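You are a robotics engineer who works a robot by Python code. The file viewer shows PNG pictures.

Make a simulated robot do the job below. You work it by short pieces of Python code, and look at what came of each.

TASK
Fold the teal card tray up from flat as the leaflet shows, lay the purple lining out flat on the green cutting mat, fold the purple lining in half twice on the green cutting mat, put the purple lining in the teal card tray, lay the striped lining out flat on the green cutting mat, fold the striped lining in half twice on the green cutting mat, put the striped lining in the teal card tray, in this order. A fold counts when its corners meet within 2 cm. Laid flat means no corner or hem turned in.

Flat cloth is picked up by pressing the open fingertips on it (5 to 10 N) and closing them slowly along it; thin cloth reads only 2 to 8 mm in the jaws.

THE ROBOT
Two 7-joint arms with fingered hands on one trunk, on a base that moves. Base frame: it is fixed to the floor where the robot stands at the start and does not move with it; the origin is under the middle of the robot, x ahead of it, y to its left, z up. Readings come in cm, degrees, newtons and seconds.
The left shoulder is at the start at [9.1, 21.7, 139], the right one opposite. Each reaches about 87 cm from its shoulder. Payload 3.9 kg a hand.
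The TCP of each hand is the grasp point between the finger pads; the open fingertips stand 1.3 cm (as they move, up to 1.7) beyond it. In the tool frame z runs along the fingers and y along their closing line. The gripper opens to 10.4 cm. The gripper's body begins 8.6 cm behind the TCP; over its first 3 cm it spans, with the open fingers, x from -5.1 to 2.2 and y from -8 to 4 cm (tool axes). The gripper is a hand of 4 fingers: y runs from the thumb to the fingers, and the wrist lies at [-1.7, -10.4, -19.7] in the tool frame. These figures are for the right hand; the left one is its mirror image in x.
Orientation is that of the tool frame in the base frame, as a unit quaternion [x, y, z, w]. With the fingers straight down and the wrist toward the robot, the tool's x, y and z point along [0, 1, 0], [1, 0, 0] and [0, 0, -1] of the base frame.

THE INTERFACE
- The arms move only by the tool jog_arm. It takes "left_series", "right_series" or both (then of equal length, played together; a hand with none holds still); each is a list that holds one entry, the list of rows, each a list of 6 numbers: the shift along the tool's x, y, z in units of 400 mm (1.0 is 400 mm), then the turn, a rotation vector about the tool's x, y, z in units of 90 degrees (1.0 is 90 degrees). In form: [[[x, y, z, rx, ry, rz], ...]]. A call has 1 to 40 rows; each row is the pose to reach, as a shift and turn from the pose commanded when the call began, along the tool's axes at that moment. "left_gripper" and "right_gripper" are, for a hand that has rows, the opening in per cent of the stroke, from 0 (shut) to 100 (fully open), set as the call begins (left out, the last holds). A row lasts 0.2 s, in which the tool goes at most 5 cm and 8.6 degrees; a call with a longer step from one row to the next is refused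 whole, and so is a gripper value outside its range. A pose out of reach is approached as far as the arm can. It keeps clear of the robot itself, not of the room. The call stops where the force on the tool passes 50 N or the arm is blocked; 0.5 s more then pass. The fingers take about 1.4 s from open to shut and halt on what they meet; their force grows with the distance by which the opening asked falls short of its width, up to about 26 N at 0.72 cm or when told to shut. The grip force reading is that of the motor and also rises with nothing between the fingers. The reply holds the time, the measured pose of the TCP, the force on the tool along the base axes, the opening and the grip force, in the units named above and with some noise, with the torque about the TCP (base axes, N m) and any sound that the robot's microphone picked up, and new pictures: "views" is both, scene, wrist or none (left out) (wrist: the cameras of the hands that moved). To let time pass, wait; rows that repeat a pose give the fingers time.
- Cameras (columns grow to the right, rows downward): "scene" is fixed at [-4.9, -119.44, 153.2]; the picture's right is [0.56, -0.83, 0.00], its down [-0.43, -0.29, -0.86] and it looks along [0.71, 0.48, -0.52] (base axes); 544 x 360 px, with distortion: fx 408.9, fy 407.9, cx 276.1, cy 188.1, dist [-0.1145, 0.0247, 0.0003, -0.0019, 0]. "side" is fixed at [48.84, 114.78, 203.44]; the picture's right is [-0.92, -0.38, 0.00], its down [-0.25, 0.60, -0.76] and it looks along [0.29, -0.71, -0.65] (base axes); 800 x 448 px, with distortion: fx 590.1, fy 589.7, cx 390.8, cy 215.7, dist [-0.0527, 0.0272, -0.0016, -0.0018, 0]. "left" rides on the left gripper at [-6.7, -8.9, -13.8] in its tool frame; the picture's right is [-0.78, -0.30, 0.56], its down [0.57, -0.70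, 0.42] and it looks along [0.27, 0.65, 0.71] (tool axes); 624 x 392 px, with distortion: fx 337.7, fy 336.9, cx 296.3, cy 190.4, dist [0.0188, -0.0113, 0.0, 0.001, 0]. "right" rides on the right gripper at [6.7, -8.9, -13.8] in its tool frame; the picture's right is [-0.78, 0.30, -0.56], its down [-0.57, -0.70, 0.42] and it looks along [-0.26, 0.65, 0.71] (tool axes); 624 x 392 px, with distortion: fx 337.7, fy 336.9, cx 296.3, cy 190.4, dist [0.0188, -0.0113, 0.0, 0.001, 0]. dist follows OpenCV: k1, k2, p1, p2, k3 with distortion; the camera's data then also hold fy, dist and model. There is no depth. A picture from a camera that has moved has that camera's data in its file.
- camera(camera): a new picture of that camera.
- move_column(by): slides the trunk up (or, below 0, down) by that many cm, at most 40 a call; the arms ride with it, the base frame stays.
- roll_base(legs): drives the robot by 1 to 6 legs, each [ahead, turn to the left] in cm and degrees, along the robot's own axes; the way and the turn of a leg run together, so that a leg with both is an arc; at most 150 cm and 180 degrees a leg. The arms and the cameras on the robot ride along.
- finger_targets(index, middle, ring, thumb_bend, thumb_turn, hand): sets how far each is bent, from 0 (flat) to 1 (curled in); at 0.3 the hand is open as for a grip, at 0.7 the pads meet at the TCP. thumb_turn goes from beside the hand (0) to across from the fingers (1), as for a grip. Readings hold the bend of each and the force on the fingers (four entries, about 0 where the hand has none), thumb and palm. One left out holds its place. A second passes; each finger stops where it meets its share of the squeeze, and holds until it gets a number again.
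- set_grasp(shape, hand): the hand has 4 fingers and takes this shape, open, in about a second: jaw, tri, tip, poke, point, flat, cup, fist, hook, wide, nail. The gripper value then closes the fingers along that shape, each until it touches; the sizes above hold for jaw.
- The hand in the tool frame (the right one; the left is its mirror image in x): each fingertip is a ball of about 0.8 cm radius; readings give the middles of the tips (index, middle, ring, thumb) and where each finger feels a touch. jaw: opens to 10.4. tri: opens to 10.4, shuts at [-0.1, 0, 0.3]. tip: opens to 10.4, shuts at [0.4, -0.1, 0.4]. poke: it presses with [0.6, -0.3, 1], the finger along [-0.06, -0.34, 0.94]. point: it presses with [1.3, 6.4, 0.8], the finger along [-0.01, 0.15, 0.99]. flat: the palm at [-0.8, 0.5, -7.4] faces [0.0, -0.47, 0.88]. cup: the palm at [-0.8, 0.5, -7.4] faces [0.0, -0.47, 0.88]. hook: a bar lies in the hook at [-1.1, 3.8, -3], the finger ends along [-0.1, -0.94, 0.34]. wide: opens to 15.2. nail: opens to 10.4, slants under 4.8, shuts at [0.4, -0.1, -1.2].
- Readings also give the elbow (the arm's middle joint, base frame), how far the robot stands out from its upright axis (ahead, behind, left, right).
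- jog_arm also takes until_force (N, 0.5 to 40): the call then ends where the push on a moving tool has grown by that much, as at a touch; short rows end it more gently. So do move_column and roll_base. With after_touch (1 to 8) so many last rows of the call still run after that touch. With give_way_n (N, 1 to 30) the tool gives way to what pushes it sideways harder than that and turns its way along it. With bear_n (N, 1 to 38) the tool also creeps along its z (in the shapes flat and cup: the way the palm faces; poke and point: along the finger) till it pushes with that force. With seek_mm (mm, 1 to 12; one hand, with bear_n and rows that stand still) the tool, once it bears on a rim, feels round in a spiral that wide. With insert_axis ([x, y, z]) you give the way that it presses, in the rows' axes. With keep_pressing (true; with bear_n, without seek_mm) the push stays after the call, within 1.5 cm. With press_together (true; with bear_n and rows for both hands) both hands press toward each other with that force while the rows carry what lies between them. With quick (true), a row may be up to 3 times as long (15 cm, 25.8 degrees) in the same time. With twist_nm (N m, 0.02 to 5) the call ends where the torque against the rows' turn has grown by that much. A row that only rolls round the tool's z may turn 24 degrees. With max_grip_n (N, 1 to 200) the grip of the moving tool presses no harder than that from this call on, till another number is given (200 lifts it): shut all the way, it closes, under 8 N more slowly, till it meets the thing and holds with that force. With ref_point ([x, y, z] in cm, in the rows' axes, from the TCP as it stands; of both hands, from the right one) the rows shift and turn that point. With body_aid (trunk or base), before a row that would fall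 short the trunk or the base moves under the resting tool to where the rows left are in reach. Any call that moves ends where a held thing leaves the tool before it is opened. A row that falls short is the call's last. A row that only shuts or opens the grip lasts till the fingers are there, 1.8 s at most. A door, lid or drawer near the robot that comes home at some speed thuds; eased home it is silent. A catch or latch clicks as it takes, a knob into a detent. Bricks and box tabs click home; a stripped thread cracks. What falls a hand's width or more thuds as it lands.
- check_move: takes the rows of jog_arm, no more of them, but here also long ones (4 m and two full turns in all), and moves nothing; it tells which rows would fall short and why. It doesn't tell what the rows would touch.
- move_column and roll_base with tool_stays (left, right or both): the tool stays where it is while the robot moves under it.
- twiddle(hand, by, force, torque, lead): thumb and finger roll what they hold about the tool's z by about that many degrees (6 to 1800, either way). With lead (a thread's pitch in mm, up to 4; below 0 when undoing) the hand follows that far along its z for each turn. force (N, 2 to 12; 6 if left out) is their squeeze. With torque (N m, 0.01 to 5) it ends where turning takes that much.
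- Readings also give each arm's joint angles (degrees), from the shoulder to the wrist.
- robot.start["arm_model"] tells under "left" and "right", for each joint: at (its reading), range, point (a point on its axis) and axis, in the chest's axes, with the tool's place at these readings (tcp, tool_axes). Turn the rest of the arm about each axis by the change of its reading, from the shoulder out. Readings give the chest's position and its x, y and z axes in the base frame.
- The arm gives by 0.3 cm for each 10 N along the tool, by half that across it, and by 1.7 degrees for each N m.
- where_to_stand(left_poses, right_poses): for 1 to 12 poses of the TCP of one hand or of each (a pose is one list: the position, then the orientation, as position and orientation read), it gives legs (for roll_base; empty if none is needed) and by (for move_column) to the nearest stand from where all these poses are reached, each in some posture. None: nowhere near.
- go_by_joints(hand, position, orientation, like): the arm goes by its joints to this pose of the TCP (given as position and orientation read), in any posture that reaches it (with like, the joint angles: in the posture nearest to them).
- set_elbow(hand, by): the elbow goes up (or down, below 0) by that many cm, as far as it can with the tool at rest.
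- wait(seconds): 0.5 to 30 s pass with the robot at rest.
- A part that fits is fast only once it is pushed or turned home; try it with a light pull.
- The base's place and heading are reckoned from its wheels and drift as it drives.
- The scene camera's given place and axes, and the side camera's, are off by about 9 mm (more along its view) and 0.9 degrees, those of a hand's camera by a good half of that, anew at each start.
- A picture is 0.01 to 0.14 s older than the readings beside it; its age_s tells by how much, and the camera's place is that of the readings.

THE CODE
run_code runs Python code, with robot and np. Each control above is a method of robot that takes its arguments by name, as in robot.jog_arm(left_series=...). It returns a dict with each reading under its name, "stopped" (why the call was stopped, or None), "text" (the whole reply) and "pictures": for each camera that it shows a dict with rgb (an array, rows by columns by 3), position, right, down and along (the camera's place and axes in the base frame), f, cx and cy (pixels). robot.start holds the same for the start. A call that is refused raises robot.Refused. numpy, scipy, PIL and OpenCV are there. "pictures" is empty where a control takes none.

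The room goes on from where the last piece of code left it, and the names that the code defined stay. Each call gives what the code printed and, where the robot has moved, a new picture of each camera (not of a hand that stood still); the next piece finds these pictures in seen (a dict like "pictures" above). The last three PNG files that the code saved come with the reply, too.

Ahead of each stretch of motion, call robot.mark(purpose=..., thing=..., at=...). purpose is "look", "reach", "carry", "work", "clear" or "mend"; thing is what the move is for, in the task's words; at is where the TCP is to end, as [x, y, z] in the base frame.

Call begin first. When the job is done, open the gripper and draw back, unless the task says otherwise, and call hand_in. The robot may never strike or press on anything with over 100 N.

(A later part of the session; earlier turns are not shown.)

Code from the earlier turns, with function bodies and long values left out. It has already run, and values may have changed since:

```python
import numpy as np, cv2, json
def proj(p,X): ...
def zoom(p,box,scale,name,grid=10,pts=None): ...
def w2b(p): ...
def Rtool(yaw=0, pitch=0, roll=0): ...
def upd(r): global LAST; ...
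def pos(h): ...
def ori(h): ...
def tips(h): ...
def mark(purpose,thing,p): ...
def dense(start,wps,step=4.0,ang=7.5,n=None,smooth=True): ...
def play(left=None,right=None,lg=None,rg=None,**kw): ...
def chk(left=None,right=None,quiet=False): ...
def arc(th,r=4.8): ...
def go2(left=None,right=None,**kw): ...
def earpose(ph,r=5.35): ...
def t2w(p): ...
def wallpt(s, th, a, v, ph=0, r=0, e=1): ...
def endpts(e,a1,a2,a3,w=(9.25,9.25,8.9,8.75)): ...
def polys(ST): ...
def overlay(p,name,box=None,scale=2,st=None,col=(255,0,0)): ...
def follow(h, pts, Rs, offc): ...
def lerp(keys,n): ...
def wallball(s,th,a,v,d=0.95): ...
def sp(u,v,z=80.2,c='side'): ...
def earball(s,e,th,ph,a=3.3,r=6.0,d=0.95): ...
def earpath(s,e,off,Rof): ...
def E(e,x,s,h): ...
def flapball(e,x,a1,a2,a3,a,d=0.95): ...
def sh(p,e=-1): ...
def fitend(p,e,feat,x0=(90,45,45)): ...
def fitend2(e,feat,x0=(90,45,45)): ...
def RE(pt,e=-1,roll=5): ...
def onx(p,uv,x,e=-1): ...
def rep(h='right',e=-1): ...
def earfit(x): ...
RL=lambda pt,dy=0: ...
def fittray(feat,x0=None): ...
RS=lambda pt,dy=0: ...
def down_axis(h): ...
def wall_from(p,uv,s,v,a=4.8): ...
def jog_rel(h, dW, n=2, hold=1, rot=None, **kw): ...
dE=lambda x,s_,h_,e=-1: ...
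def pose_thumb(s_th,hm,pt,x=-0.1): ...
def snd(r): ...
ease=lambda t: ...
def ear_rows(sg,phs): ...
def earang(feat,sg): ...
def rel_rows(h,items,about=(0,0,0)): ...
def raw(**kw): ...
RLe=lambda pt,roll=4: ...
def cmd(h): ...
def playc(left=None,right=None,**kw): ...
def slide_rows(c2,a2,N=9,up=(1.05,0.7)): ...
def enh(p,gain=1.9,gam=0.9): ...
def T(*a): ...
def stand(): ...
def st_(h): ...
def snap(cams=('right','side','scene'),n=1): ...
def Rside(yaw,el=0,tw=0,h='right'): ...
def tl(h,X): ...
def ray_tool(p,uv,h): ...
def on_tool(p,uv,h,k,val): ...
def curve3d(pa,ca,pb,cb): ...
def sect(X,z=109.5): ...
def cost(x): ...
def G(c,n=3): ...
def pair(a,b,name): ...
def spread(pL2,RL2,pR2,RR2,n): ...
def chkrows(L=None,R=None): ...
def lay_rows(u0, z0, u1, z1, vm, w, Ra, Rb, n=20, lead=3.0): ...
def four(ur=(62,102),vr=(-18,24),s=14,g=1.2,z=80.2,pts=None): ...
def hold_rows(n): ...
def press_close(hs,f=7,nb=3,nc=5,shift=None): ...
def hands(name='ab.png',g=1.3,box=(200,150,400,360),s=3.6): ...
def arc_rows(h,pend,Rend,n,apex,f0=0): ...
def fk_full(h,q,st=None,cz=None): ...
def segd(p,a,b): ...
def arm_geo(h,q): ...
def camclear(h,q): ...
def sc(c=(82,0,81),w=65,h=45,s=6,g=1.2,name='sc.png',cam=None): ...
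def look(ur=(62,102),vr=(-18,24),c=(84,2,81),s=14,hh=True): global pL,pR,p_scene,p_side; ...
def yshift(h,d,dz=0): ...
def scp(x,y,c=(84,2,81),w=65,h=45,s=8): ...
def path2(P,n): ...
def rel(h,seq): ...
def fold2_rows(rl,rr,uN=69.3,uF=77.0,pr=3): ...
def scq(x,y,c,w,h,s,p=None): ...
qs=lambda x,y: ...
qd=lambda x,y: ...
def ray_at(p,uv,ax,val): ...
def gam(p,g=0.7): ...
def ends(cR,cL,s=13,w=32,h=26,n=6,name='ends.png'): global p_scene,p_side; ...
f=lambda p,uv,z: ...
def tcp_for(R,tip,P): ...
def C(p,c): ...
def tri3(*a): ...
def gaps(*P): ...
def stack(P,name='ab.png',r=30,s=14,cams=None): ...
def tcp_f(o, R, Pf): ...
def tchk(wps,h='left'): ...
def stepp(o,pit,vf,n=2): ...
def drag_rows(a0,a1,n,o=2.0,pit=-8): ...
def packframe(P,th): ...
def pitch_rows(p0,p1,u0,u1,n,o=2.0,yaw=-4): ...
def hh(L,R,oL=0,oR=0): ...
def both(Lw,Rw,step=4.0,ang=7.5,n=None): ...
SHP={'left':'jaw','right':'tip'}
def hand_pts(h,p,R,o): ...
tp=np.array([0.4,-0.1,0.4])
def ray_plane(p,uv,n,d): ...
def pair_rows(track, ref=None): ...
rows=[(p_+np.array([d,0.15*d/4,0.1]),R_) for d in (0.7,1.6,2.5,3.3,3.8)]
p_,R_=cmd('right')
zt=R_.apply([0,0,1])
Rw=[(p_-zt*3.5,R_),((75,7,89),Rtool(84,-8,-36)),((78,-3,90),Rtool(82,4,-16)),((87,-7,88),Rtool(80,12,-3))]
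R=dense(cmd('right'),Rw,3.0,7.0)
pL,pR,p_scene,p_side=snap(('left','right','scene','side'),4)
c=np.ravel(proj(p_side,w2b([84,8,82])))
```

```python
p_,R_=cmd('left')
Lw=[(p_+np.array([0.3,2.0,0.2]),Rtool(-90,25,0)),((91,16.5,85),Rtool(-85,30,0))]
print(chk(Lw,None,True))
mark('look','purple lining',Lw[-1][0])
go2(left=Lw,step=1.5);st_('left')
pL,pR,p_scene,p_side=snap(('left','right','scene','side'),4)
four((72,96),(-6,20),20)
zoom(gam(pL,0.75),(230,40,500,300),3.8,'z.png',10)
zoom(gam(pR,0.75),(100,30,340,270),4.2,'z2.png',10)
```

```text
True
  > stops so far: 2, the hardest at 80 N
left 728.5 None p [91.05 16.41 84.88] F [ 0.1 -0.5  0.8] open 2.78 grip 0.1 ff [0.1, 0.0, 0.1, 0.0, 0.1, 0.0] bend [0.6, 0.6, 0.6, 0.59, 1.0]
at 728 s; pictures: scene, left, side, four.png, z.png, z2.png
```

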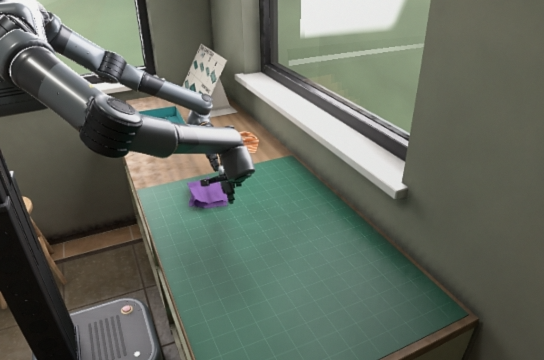

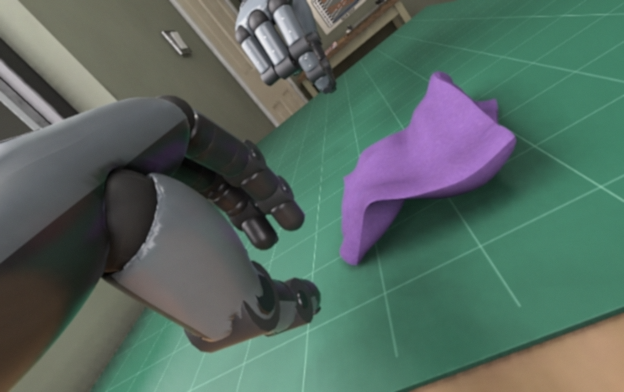

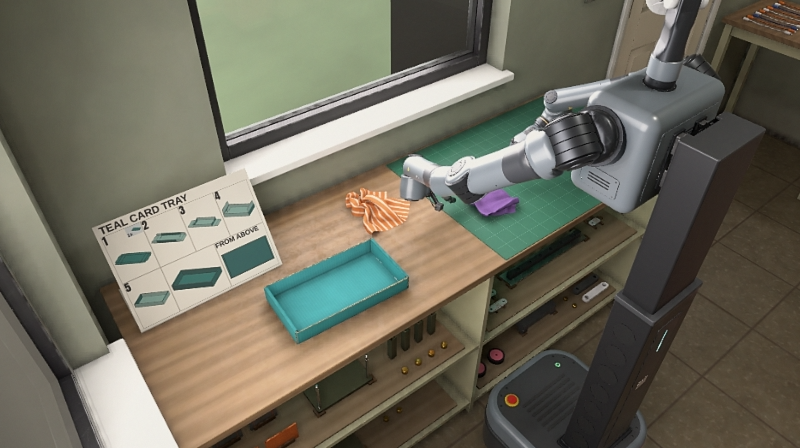

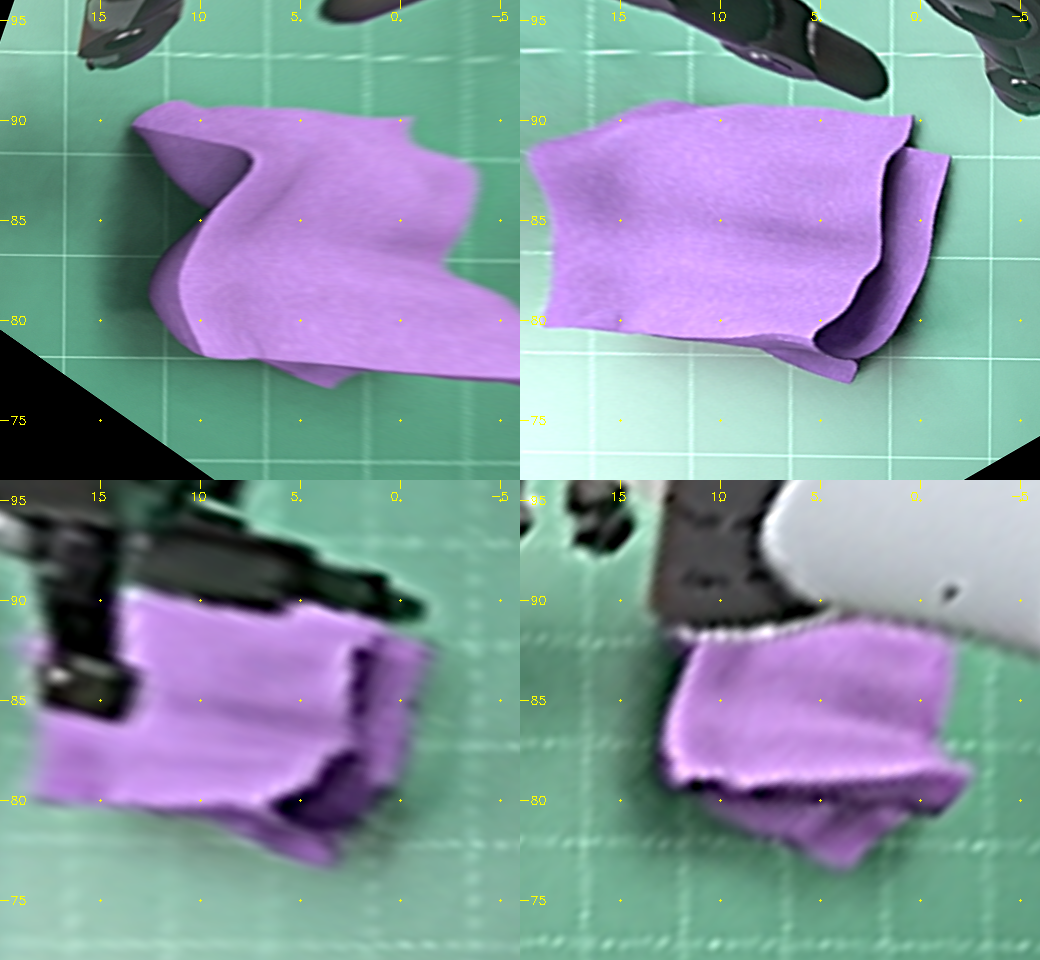

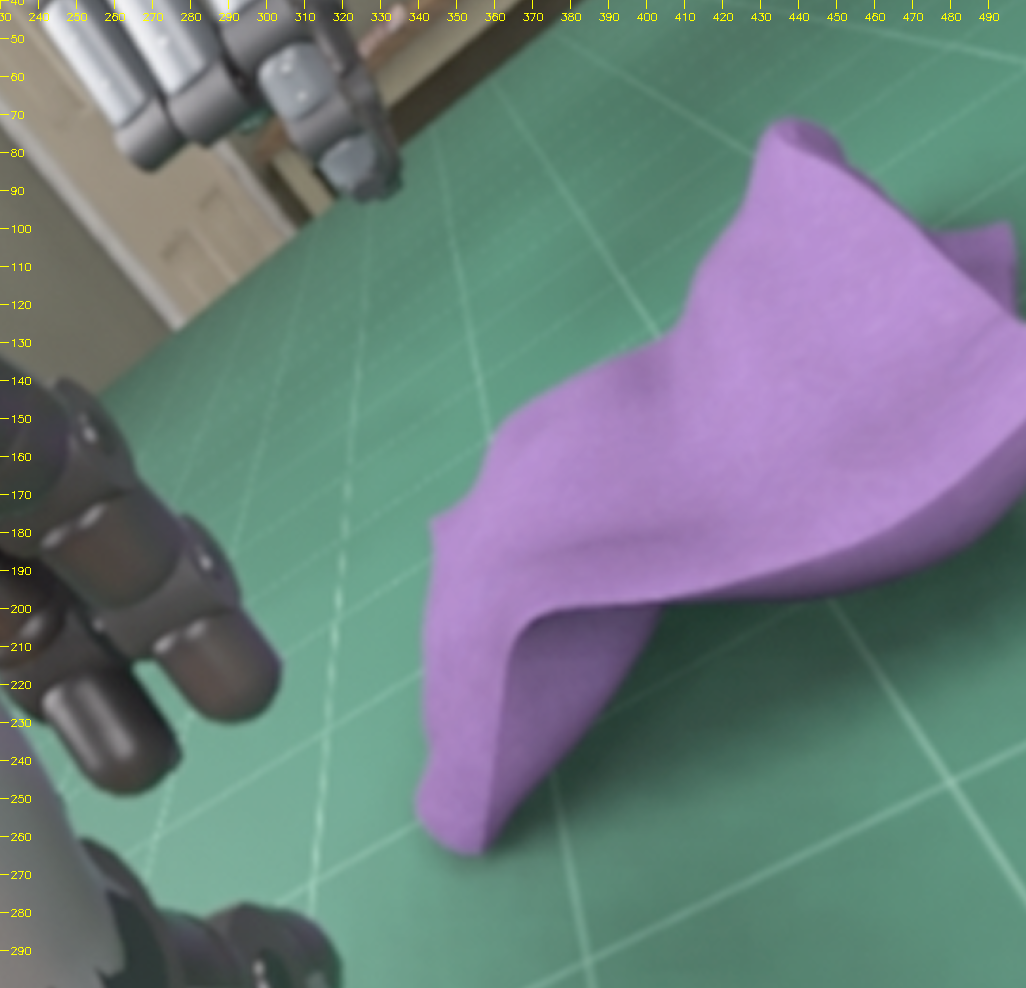

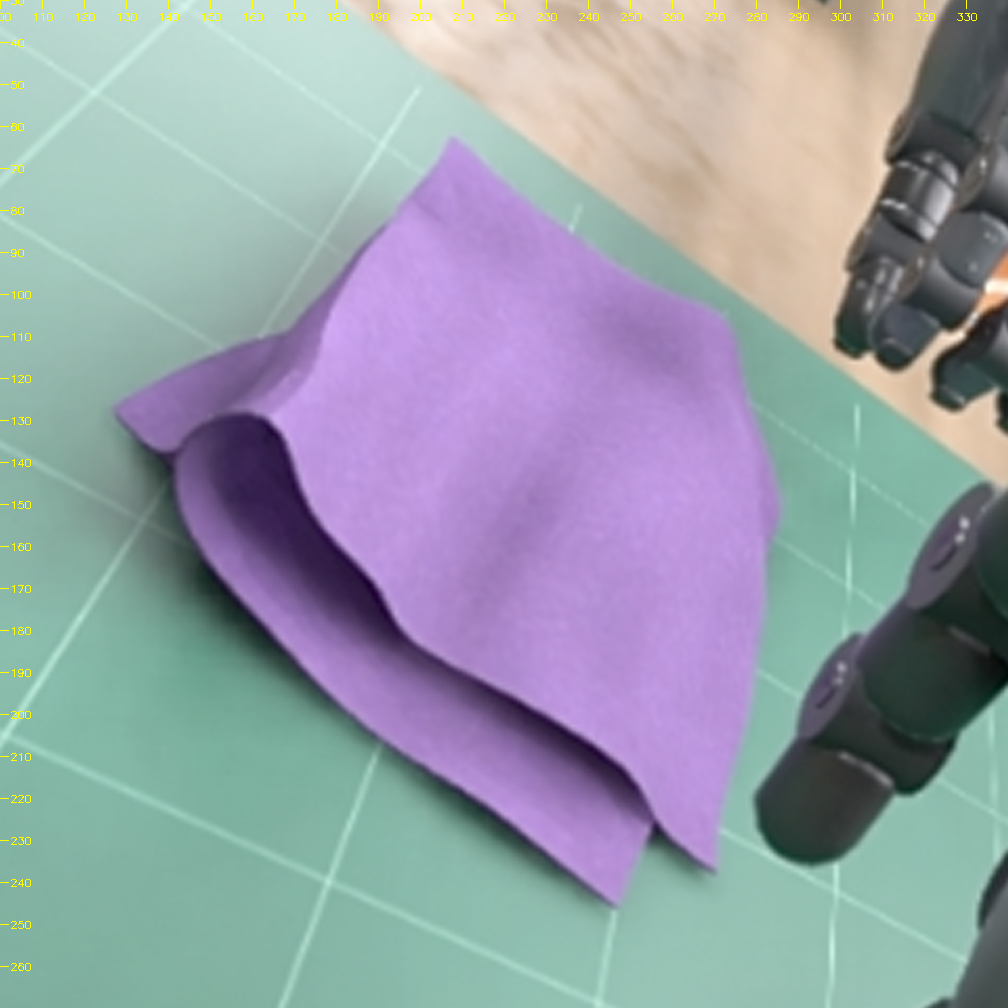

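```python
pL,pR=snap(('left','right'),6)
zoom(gam(pL,0.8),(400,60,540,220),6.3,'z.png',10)
print('near',T((pL,(515,140)),(pR,(207.7,62.5))))
print('peak',T((pL,(367,202)),(pR,(272,105))))
print('far',T((pL,(341,253)),(pR,(285,152))),ray_at(pL,(356,264),2,80.6))
for uv in ((220,74),(235,88),(250,98),(262,102)):
    print(uv,[(np.round(ray_at(pR,uv,2,z),1).tolist(),np.round(proj(pL,w2b(ray_at(pR,uv,2,z))).ravel()).tolist()) for z in (82.3,82.7,83.1)])
```

```text
near (array([79.4, 14.4, 82.6]), array([[-1.2,  0.8],
       [-0.5, -0.5]]))
peak (array([86.7, 13.5, 83.4]), array([[ 1.6, -0.2],
       [ 0.8,  0.2]]))
far (array([90.6, 12. , 80.6]), array([[-0.3,  0. ],
       [-0.2, -0. ]])) [89.6 13.9 80.6]
(220, 74) [([81.0, 14.5, 82.3], [485.0, 166.0]), ([80.9, 13.8, 82.7], [477.0, 153.0]), ([80.8, 13.0, 83.1], [469.0, 141.0])]
(235, 88) [([82.8, 14.0, 82.3], [447.0, 182.0]), ([82.7, 13.2, 82.7], [440.0, 169.0]), ([82.6, 12.5, 83.1], [434.0, 158.0])]
(250, 98) [([84.6, 14.1, 82.3], [416.0, 201.0]), ([84.4, 13.3, 82.7], [412.0, 187.0]), ([84.3, 12.6, 83.1], [407.0, 176.0])]
(262, 102) [([86.0, 14.9, 82.3], [395.0, 223.0]), ([85.8, 14.1, 82.7], [392.0, 208.0]), ([85.6, 13.4, 83.1], [389.0, 195.0])]
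at 728 s; pictures: z.png
```

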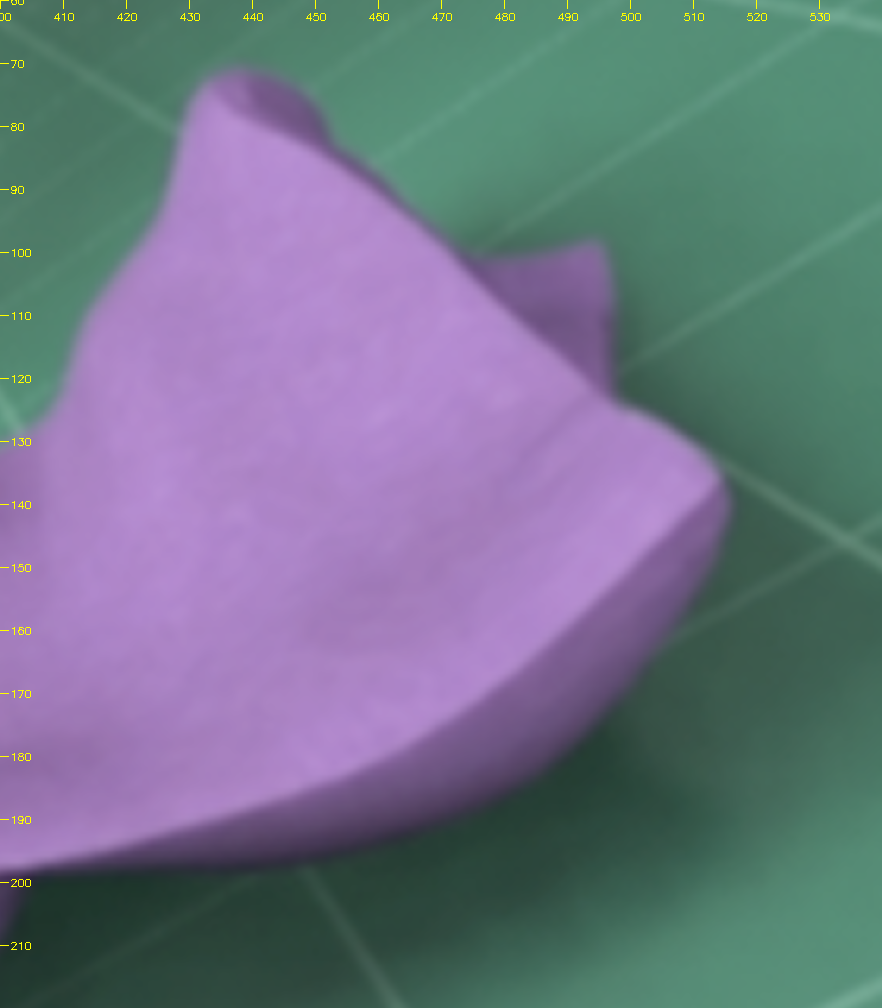

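```python
SHP['left']='tip'
Rs=Rtool(90,-45,-15);o=3.0;ti=np.array([0.8,o/2+0.8,0.4])
w1=tcp_for(Rs,ti,(80.9,17.0,83.5));w2=tcp_for(Rs,ti,(80.9,16.3,81.5));w3=tcp_for(Rs,ti,(80.9,14.8,81.45))
Rw=[((83,1,90),Rtool(86,-12,-10)),((81.2,11,88),Rtool(90,-36,-15)),(w1,Rs),(w2,Rs),(w3,Rs)]
R=dense(cmd('right'),Rw,3.0,7.5);print(len(R),hh([cmd('left')]*len(R),R,10,3),chkrows(None,R))
a,ra=hand_pts('right',*R[-1],3);print(np.round(np.sort(a[:,2]-ra)[:5],2),np.round(w3,2))
a,ra=hand_pts('left',*cmd('left'),10);print(np.round(np.sort(a[:,2]-ra)[:5],2))
```

```text
10 [(12.1, 2, 3), (10.0, 3, 19), (7.7, 3, 19), (5.4, 3, 19), (3.6, 3, 19), (3.6, 5, 19), (4.3, 7, 22), (4.2, 38, 23), (2.0, 38, 32), (3.8, 38, 32)] True
[80.61 81.2  81.78 82.37 82.37] [81.57 13.59 83.5 ]
[80.78 81.85 82.93 84.01 84.01]
at 728 s; pictures: scene, side
```

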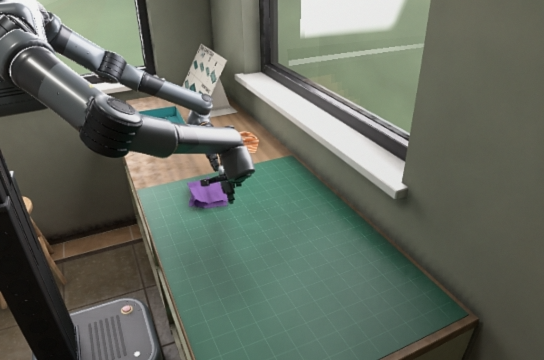

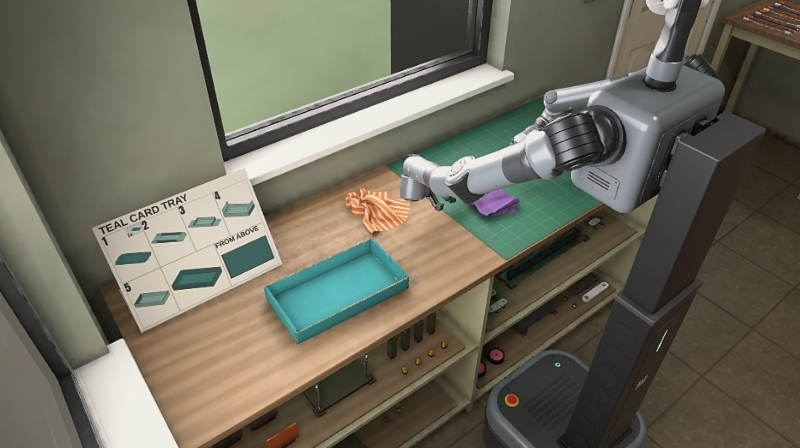

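```python
mark('reach','purple lining',w3)
r=upd(robot.set_grasp(shape='tip',hand='left'));st_('left')
play(None,R[:-1]+[(w2,Rs)],rg=29);st_('right')
play(None,[(tcp_for(Rs,ti,(80.9,15.5,81.45)),Rs),(w3,Rs)],until_force=4);st_('right');print(np.round(tips('right'),2))
pL,pR,p_scene,p_side=snap(('left','right','scene','side'),3)
zoom(gam(pL,0.75),(320,40,600,300),3.7,'z.png',10)
zoom(gam(pR,0.7),(120,130,400,392),3.7,'z2.png',10)
```

```text
left 729.4 None p [91.05 16.42 84.88] F [-0.5  0.3  0. ] open 9.52 grip 0.0 ff [0.0, 0.1, 0.0, 0.0, 0.0, 0.1] bend [0.31, 0.91, 0.94, 0.36, 0.98]
  > stops so far: 2, the hardest at 80 N
right 732.3 None p [81.59 15.09 83.54] F [ 1.1 -0.1 -0.4] open 2.91 grip 0.1 ff [0.0, 0.0, 0.1, 0.0, 0.0, 0.0] bend [0.59, 0.93, 0.95, 0.58, 1.0]
  > stops so far: 2, the hardest at 80 N
right 733.7 None p [81.68 13.56 83.45] F [ 0.6 -0.2 -0.3] open 2.91 grip 0.0 ff [0.1, 0.1, 0.1, 0.0, 0.0, 0.0] bend [0.59, 0.93, 0.95, 0.58, 1.0]
[[80.93 14.64 81.47]
 [81.5  16.59 86.94]
 [83.13 17.3  88.16]
 [81.79 11.61 84.99]]
at 740 s; pictures: scene, right, left, side, z.png, z2.png
```

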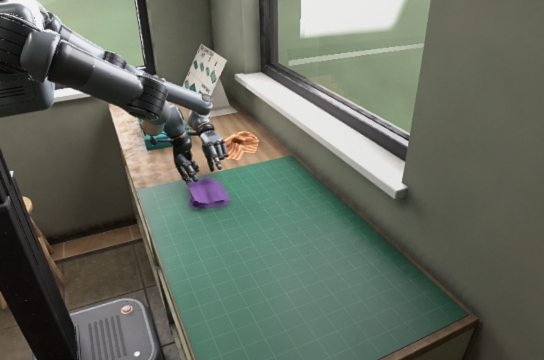

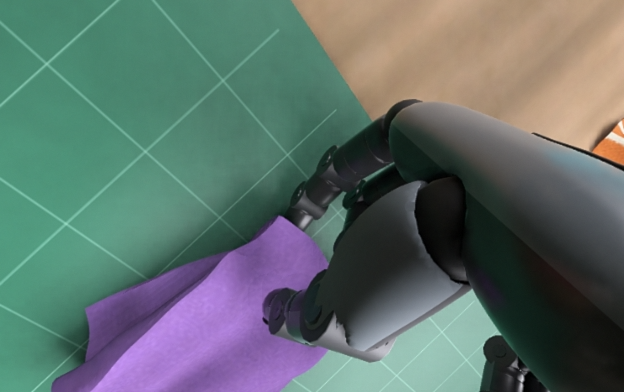

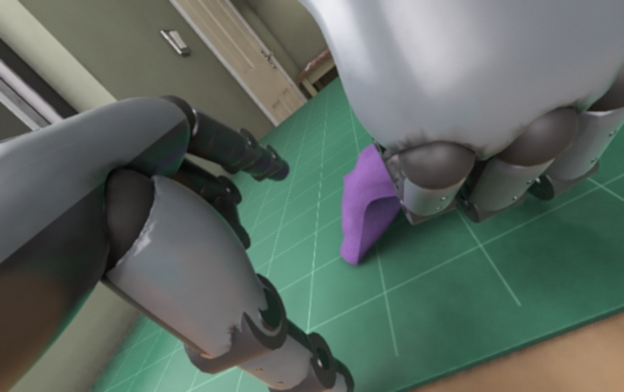

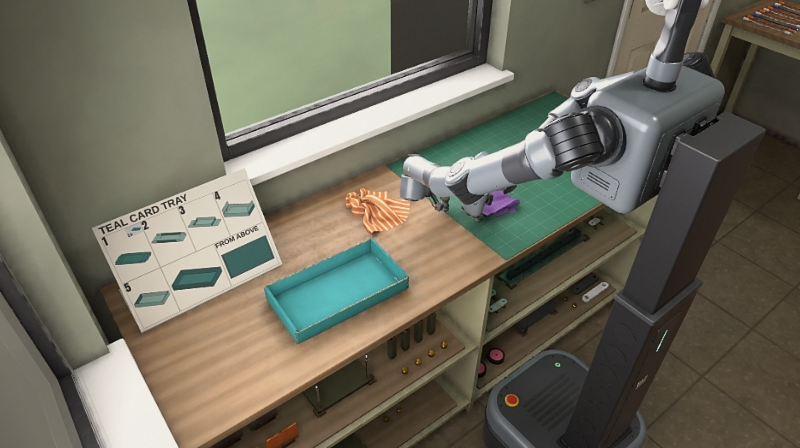

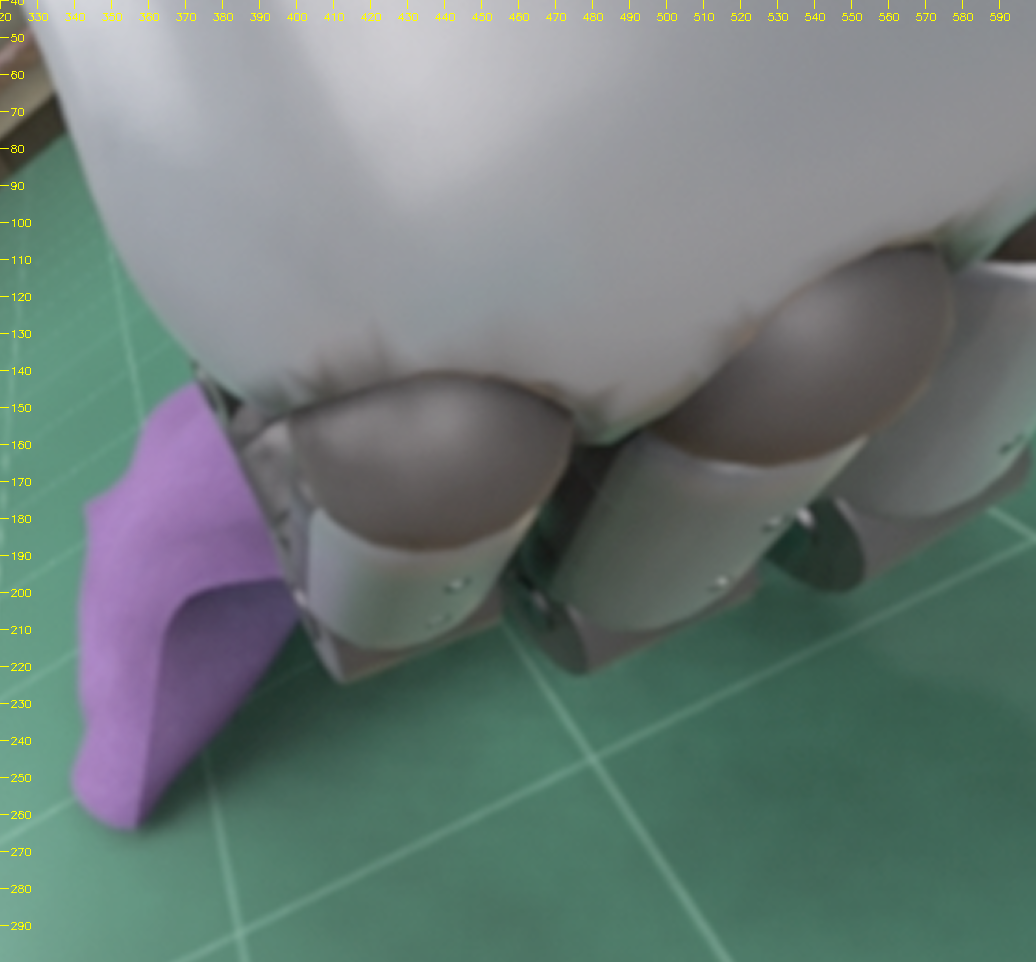

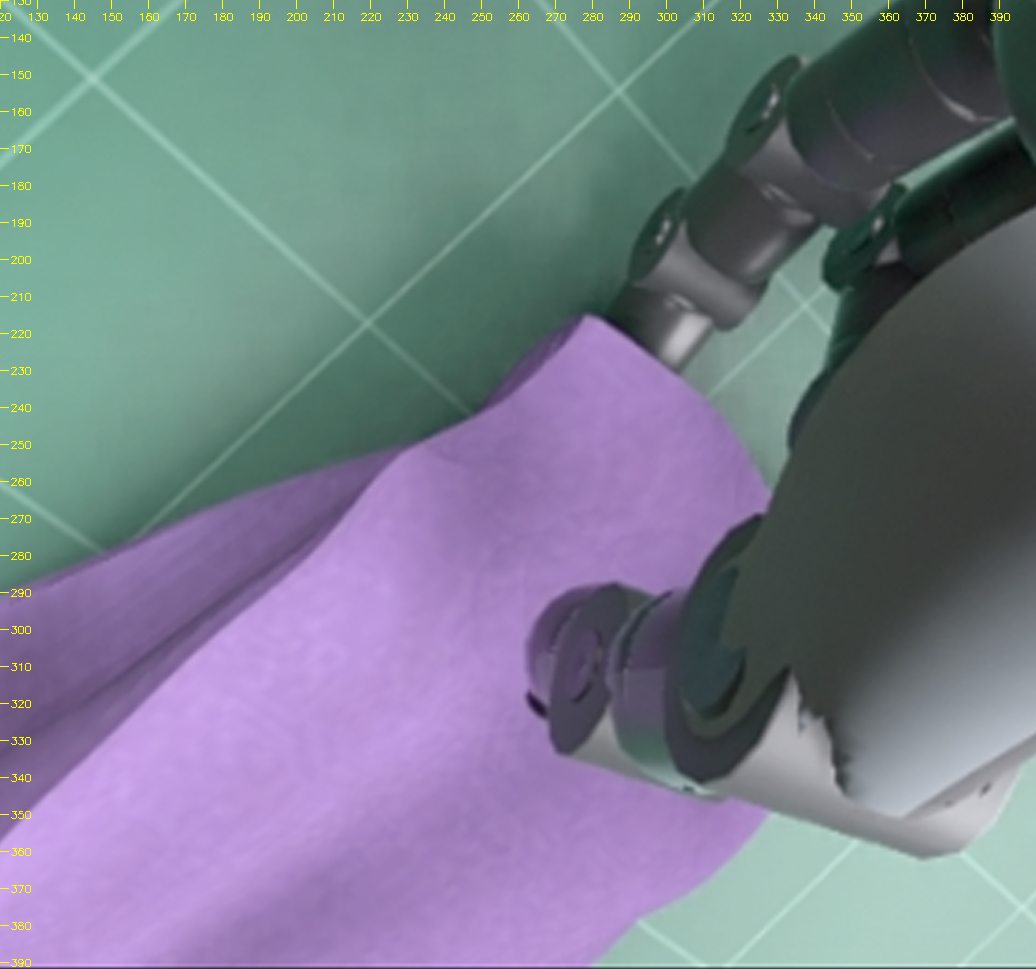

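```python
print(proj(pR,w2b([[79.4,14.4,82.6],[81,14.5,82.3],[82.8,14.3,82.2]])),[ray_at(pR,(278,215),2,z) for z in (82.6,83,83.3)])
w4=tcp_for(Rs,ti,(81.0,13.9,81.5))
mark('work','purple lining',w4)
play(None,[(w4,Rs)]);
pR0=G('right',2)
raw(right_series=hold_rows(3),right_gripper=0.,max_grip_n=7);st_('right');print(np.round(tips('right'),2))
pL,pR,p_scene,p_side=snap(('left','right','scene','side'),3)
zoom(gam(pR0,0.7),(120,130,400,392),3.7,'z.png',10)
zoom(gam(pR,0.7),(120,130,400,392),3.7,'z2.png',10)
sc((84,6,82),w=36,h=28,s=13,g=1.1)
```

```text
[[276.19877526 214.62724157]
 [294.84585677 229.78410144]
 [311.09069429 250.72226601]] [array([79.5, 14.5, 82.6]), array([79.3, 14.5, 83. ]), array([79.1, 14.5, 83.3])]
  > stops so far: 2, the hardest at 80 N
  > stops so far: 2, the hardest at 80 N
right 745.4 None p [81.69 12.57 83.55] F [-1.9 -1.  -0.3] open 0.0 grip 7.3 ff [0.0, 0.0, 0.0, 0.0, 0.1, 0.0] bend [0.69, 0.94, 0.97, 0.7, 1.0]
[[81.12 12.46 82.9 ]
 [81.59 15.87 87.14]
 [83.24 16.49 88.37]
 [82.01 11.7  84.04]]
at 752 s; pictures: scene, right, side, z.png, z2.png, sc.png
```

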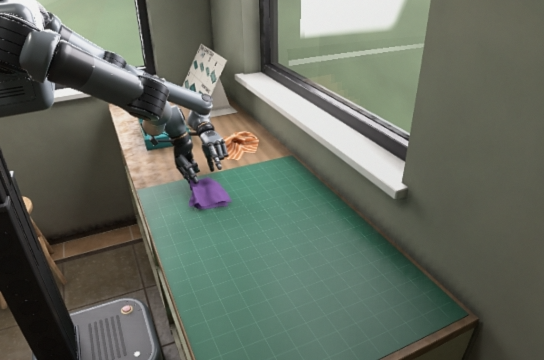

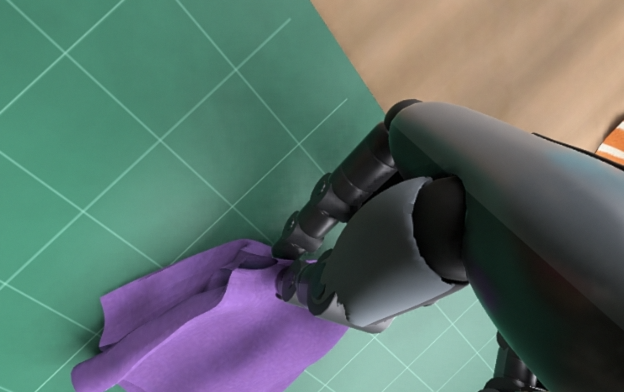

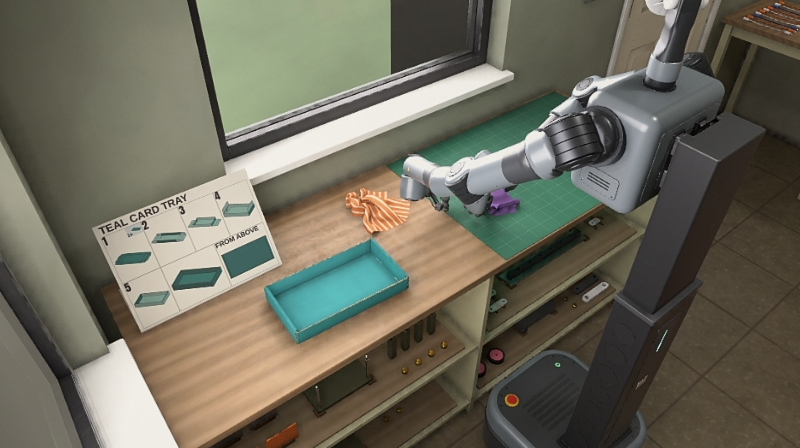

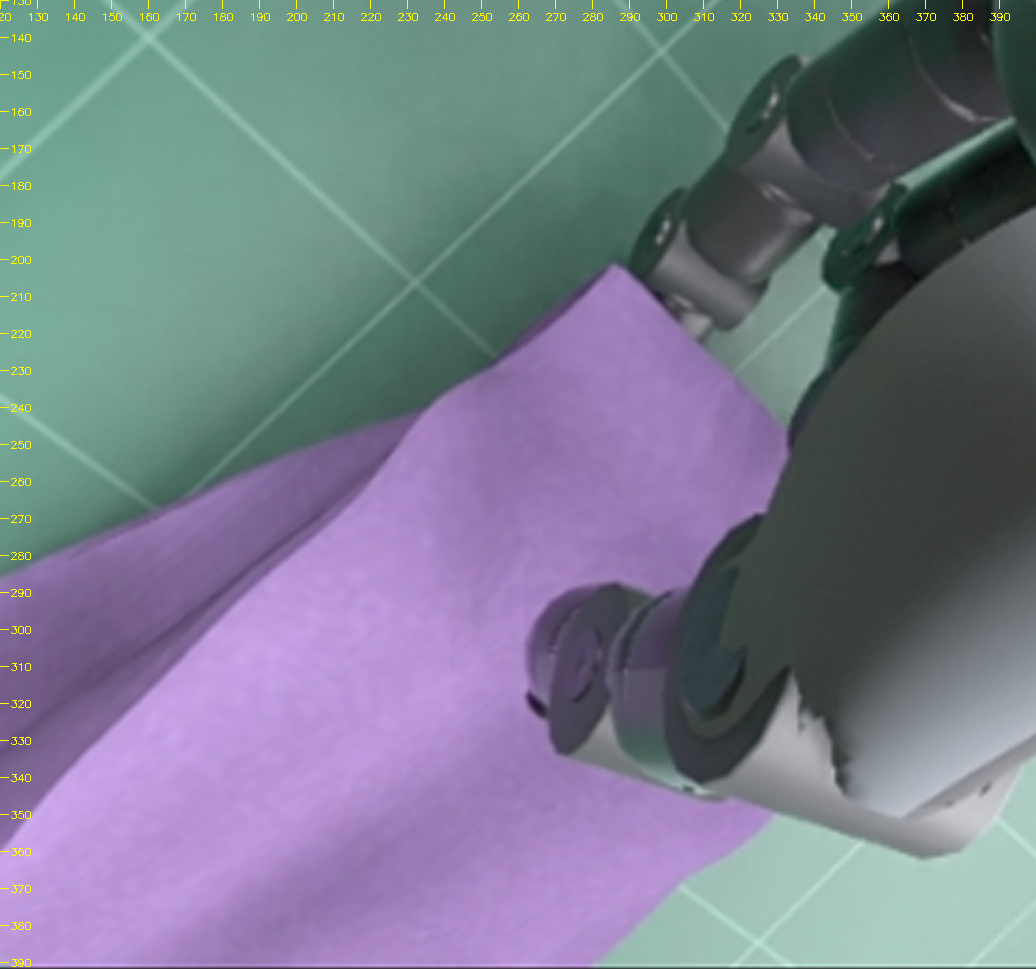

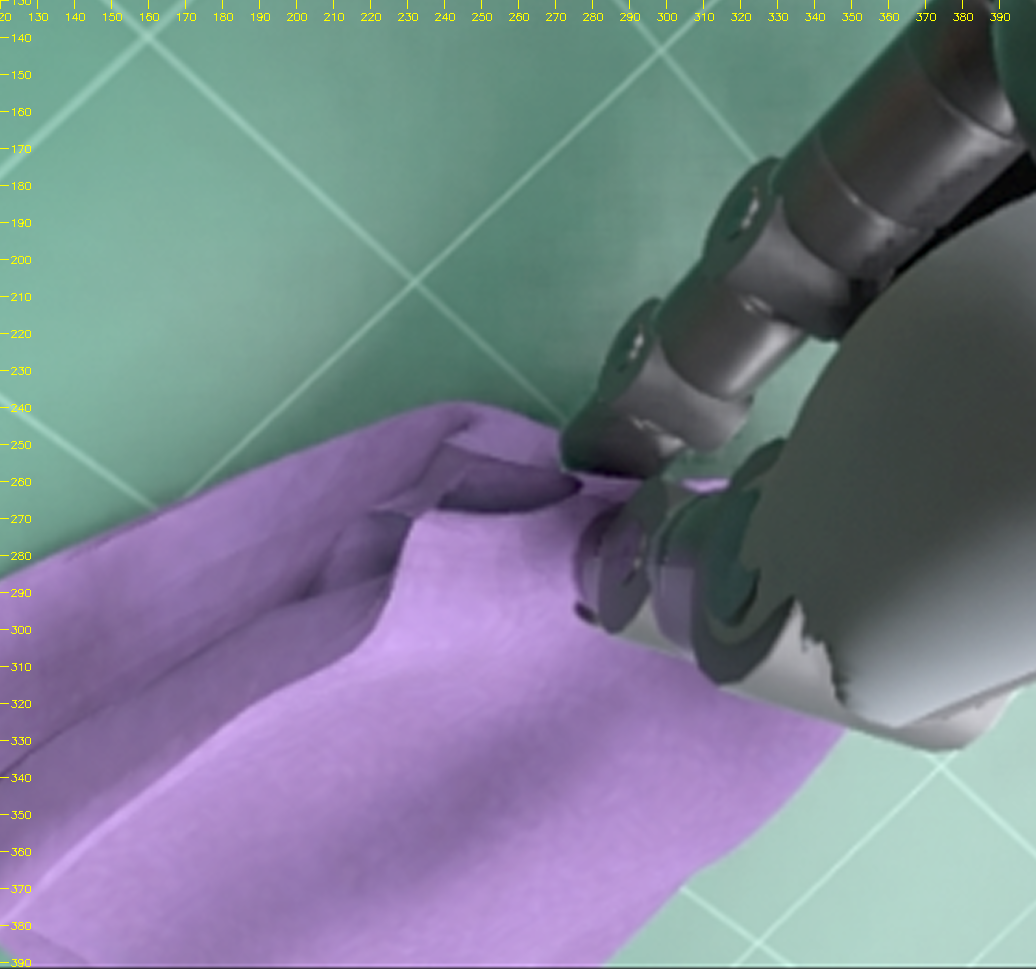

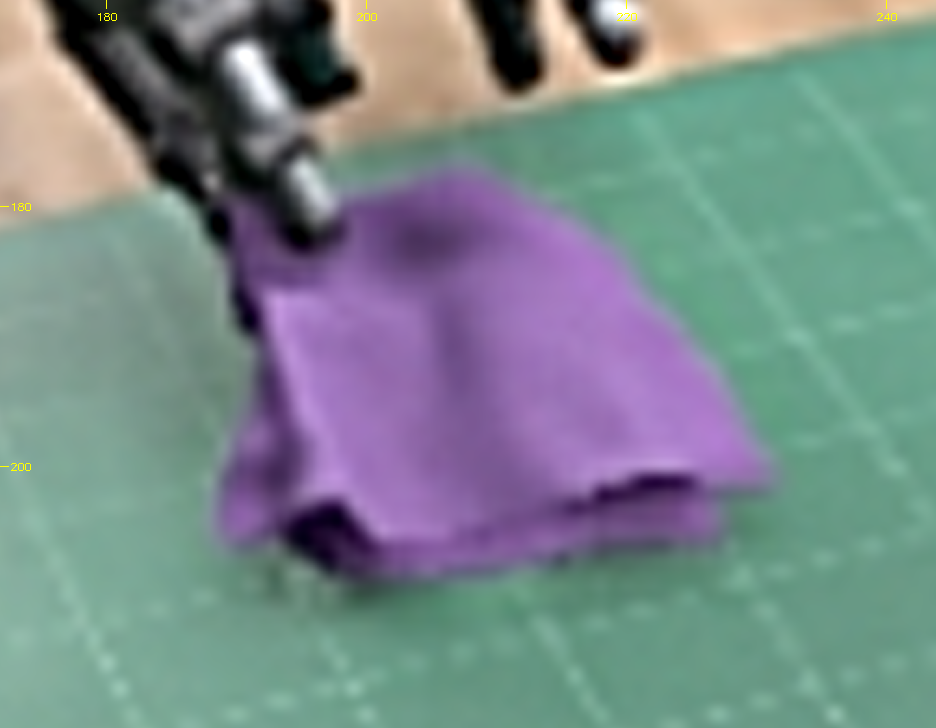

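```python
pp=pos('right')+ori('right').apply(tp);print(pp)
Rr2=Rtool(90,-20,-15);Rw=[(tcp_for(Rr2,tp,pp+np.array([-0.3,0.7,0.3])),Rr2)]
Rl2=Rtool(-90,40,0);oL=4.0;th_=np.array([0,-(oL/2+0.85),0.25])
Lw=[(tcp_for(Rl2,th_,(87.2,17.2,81.8)),Rl2)]
L,R=both(Lw,Rw,2.0,6.0);print(hh(L,R,4,0),chkrows(L,R))
a,ra=hand_pts('left',*L[-1],4);print(np.round(np.sort(a[:,2]-ra)[:6],2),np.round(L[-1][0],2))
L[0]=(L[0][0]+np.array([0,0,0.6]),L[0][1]);L[1]=(L[1][0]+np.array([0,0,0.5]),L[1][1])
mark('reach','purple lining',L[-1][0])
play(L,R,lg=38);st_('left');st_('right');print(np.round(tips('left'),2))
pL,pR,p_scene,p_side=snap(('left','right','scene','side'),3)
zoom(gam(pL,0.7),(220,90,500,350),3.7,'z.png',10)
sc((84,6,82),w=36,h=28,s=13,g=1.1)
```

```text
[81.40235583 12.1573499  83.27822502]
[(3.6, 7, 32), (3.0, 7, 32), (2.5, 7, 32), (1.6, 7, 23), (0.6, 7, 23)] True
[80.87 81.34 81.81 82.27 82.27 83.35] [87.2  15.18 83.82]
  > stops so far: 2, the hardest at 80 N
left 755.9 None p [87.33 15.3  83.74] F [-0.9  0.2 -0.2] open 3.76 grip 0.0 ff [0.1, 0.1, 0.1, 0.0, 0.0, 0.0] bend [0.58, 0.93, 0.95, 0.55, 1.0]
right 755.9 None p [81.28 13.06 83.82] F [ 0.1 -0.3  0.4] open 0.0 grip 7.2 ff [0.1, 0.1, 0.0, 0.0, 0.0, 0.1] bend [0.7, 1.0, 1.0, 0.7, 1.0]
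[[86.47 13.12 85.01]
 [88.43 18.5  87.03]
 [90.29 19.3  87.48]
 [87.13 17.15 81.79]]
at 756 s; pictures: scene, right, left, side, z.png, sc.png
```

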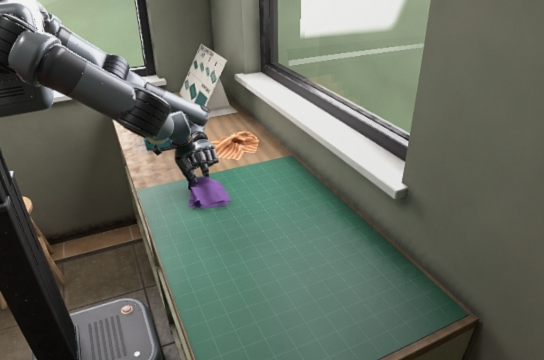

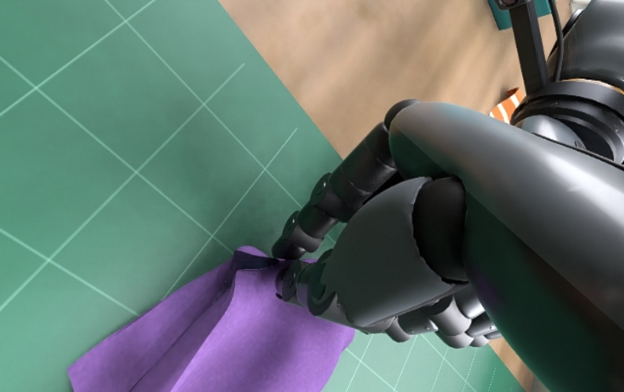

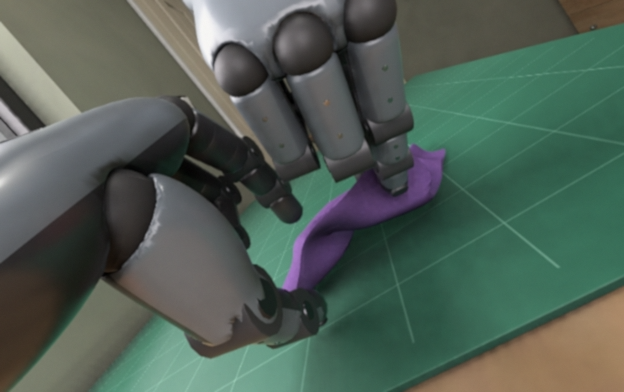

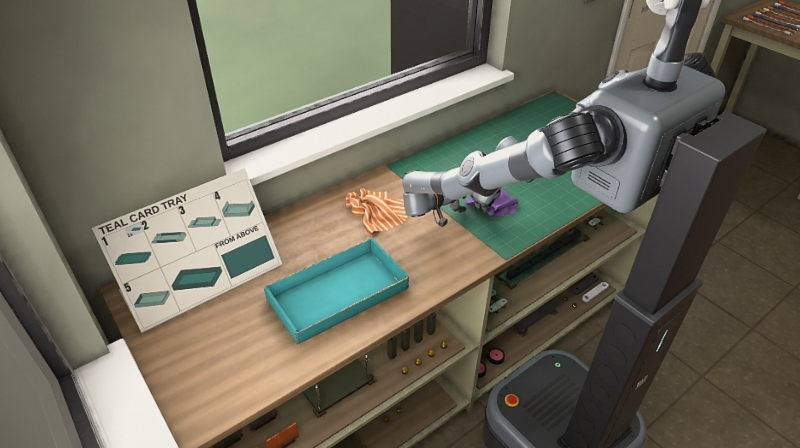

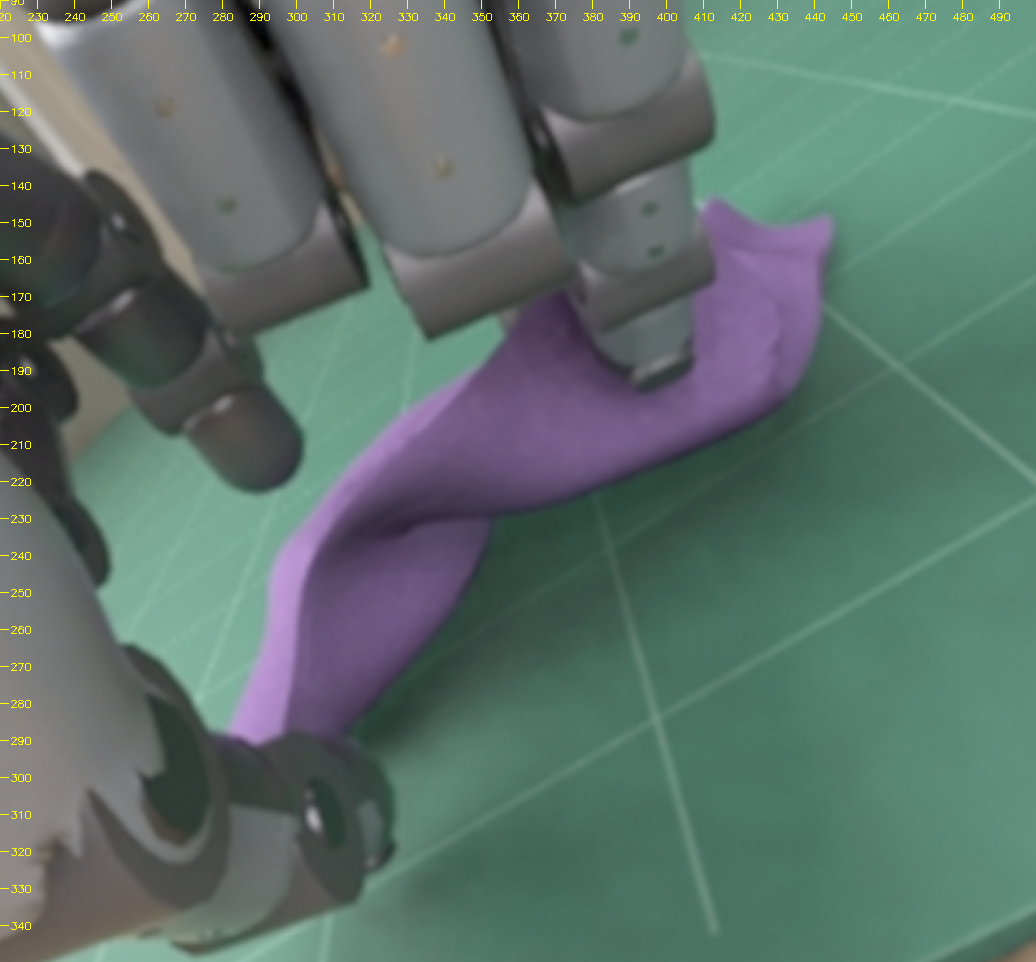

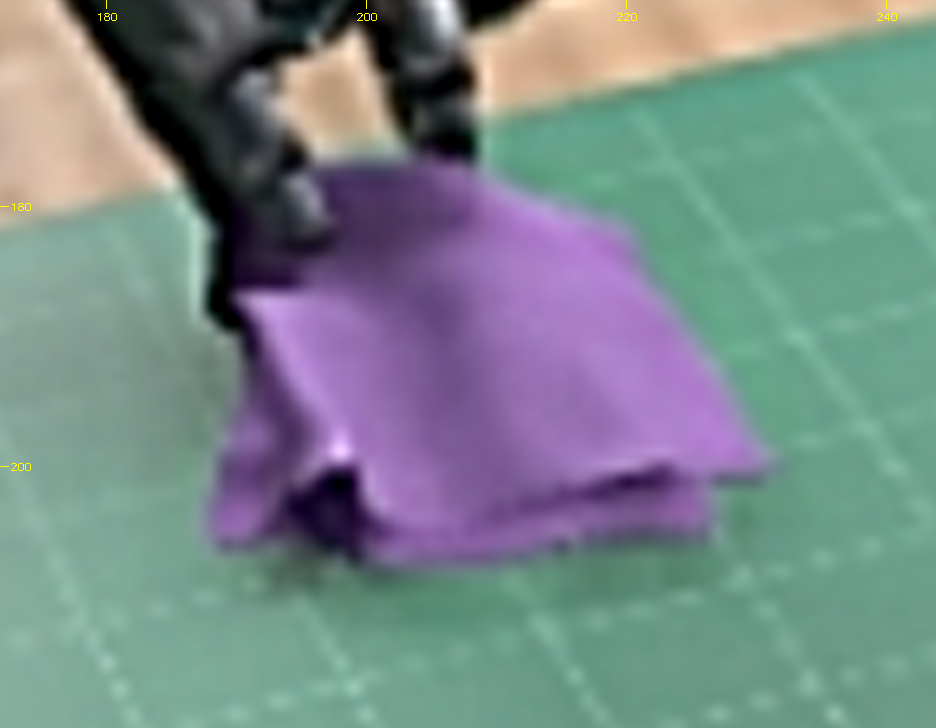

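```python
print('peak',T((pL,(304,238)),(p_scene,(207.3,176.5))))
print('mid',T((pL,(325,212)),(p_scene,(201,176.3))))
print('leg',[ray_at(pL,(297,288),2,z) for z in (80.8,81.3,81.8)],ray_at(pL,(312,289),2,80.3),ray_at(pL,(340,258),2,80.3),ray_at(pL,(352,231),2,80.3))
pp=pos('right')+ori('right').apply(tp)
Rr3=Rtool(90,-20,-30);Rw=[(tcp_for(Rr3,tp,pp),Rr3)]
for P in ((87.2,17.2,81.6),(87.0,15,81.5),(86.8,12.8,81.5),(88,12.6,82),(89,12.6,82.4)):
    print(P,hh([(tcp_for(Rl2,th_,P),Rl2)],Rw,3.8,0),hh([(tcp_for(Rl2,th_,P),Rl2)],Rw,0,0))
```

```text
peak (array([86.4, 13.5, 83.5]), array([[ 0.8, -0. ],
       [ 0.1, -0.1]]))
mid (array([84.4, 13.8, 84. ]), array([[ 2.8, -0.3],
       [ 0.3, -0.3]]))
leg [array([89.3, 12.4, 80.8]), array([88.7, 13.6, 81.3]), array([88.1, 14.8, 81.8])] [88.5 12.6 80.3] [86.4 10.9 80.3] [85.3  7.8 80.3]
(87.2, 17.2, 81.6) [(2.2, 5, 18)] [(2.1, 5, 19)]
(87.0, 15, 81.5) [(2.3, 5, 16)] [(2.3, 5, 17)]
(86.8, 12.8, 81.5) [(2.0, 32, 19)] [(2.0, 30, 19)]
(88, 12.6, 82) [(3.1, 31, 19)] [(2.9, 30, 19)]
(89, 12.6, 82.4) [(3.7, 38, 23)] [(3.7, 38, 23)]
at 756 s; pictures: none, as the robot has not moved
```

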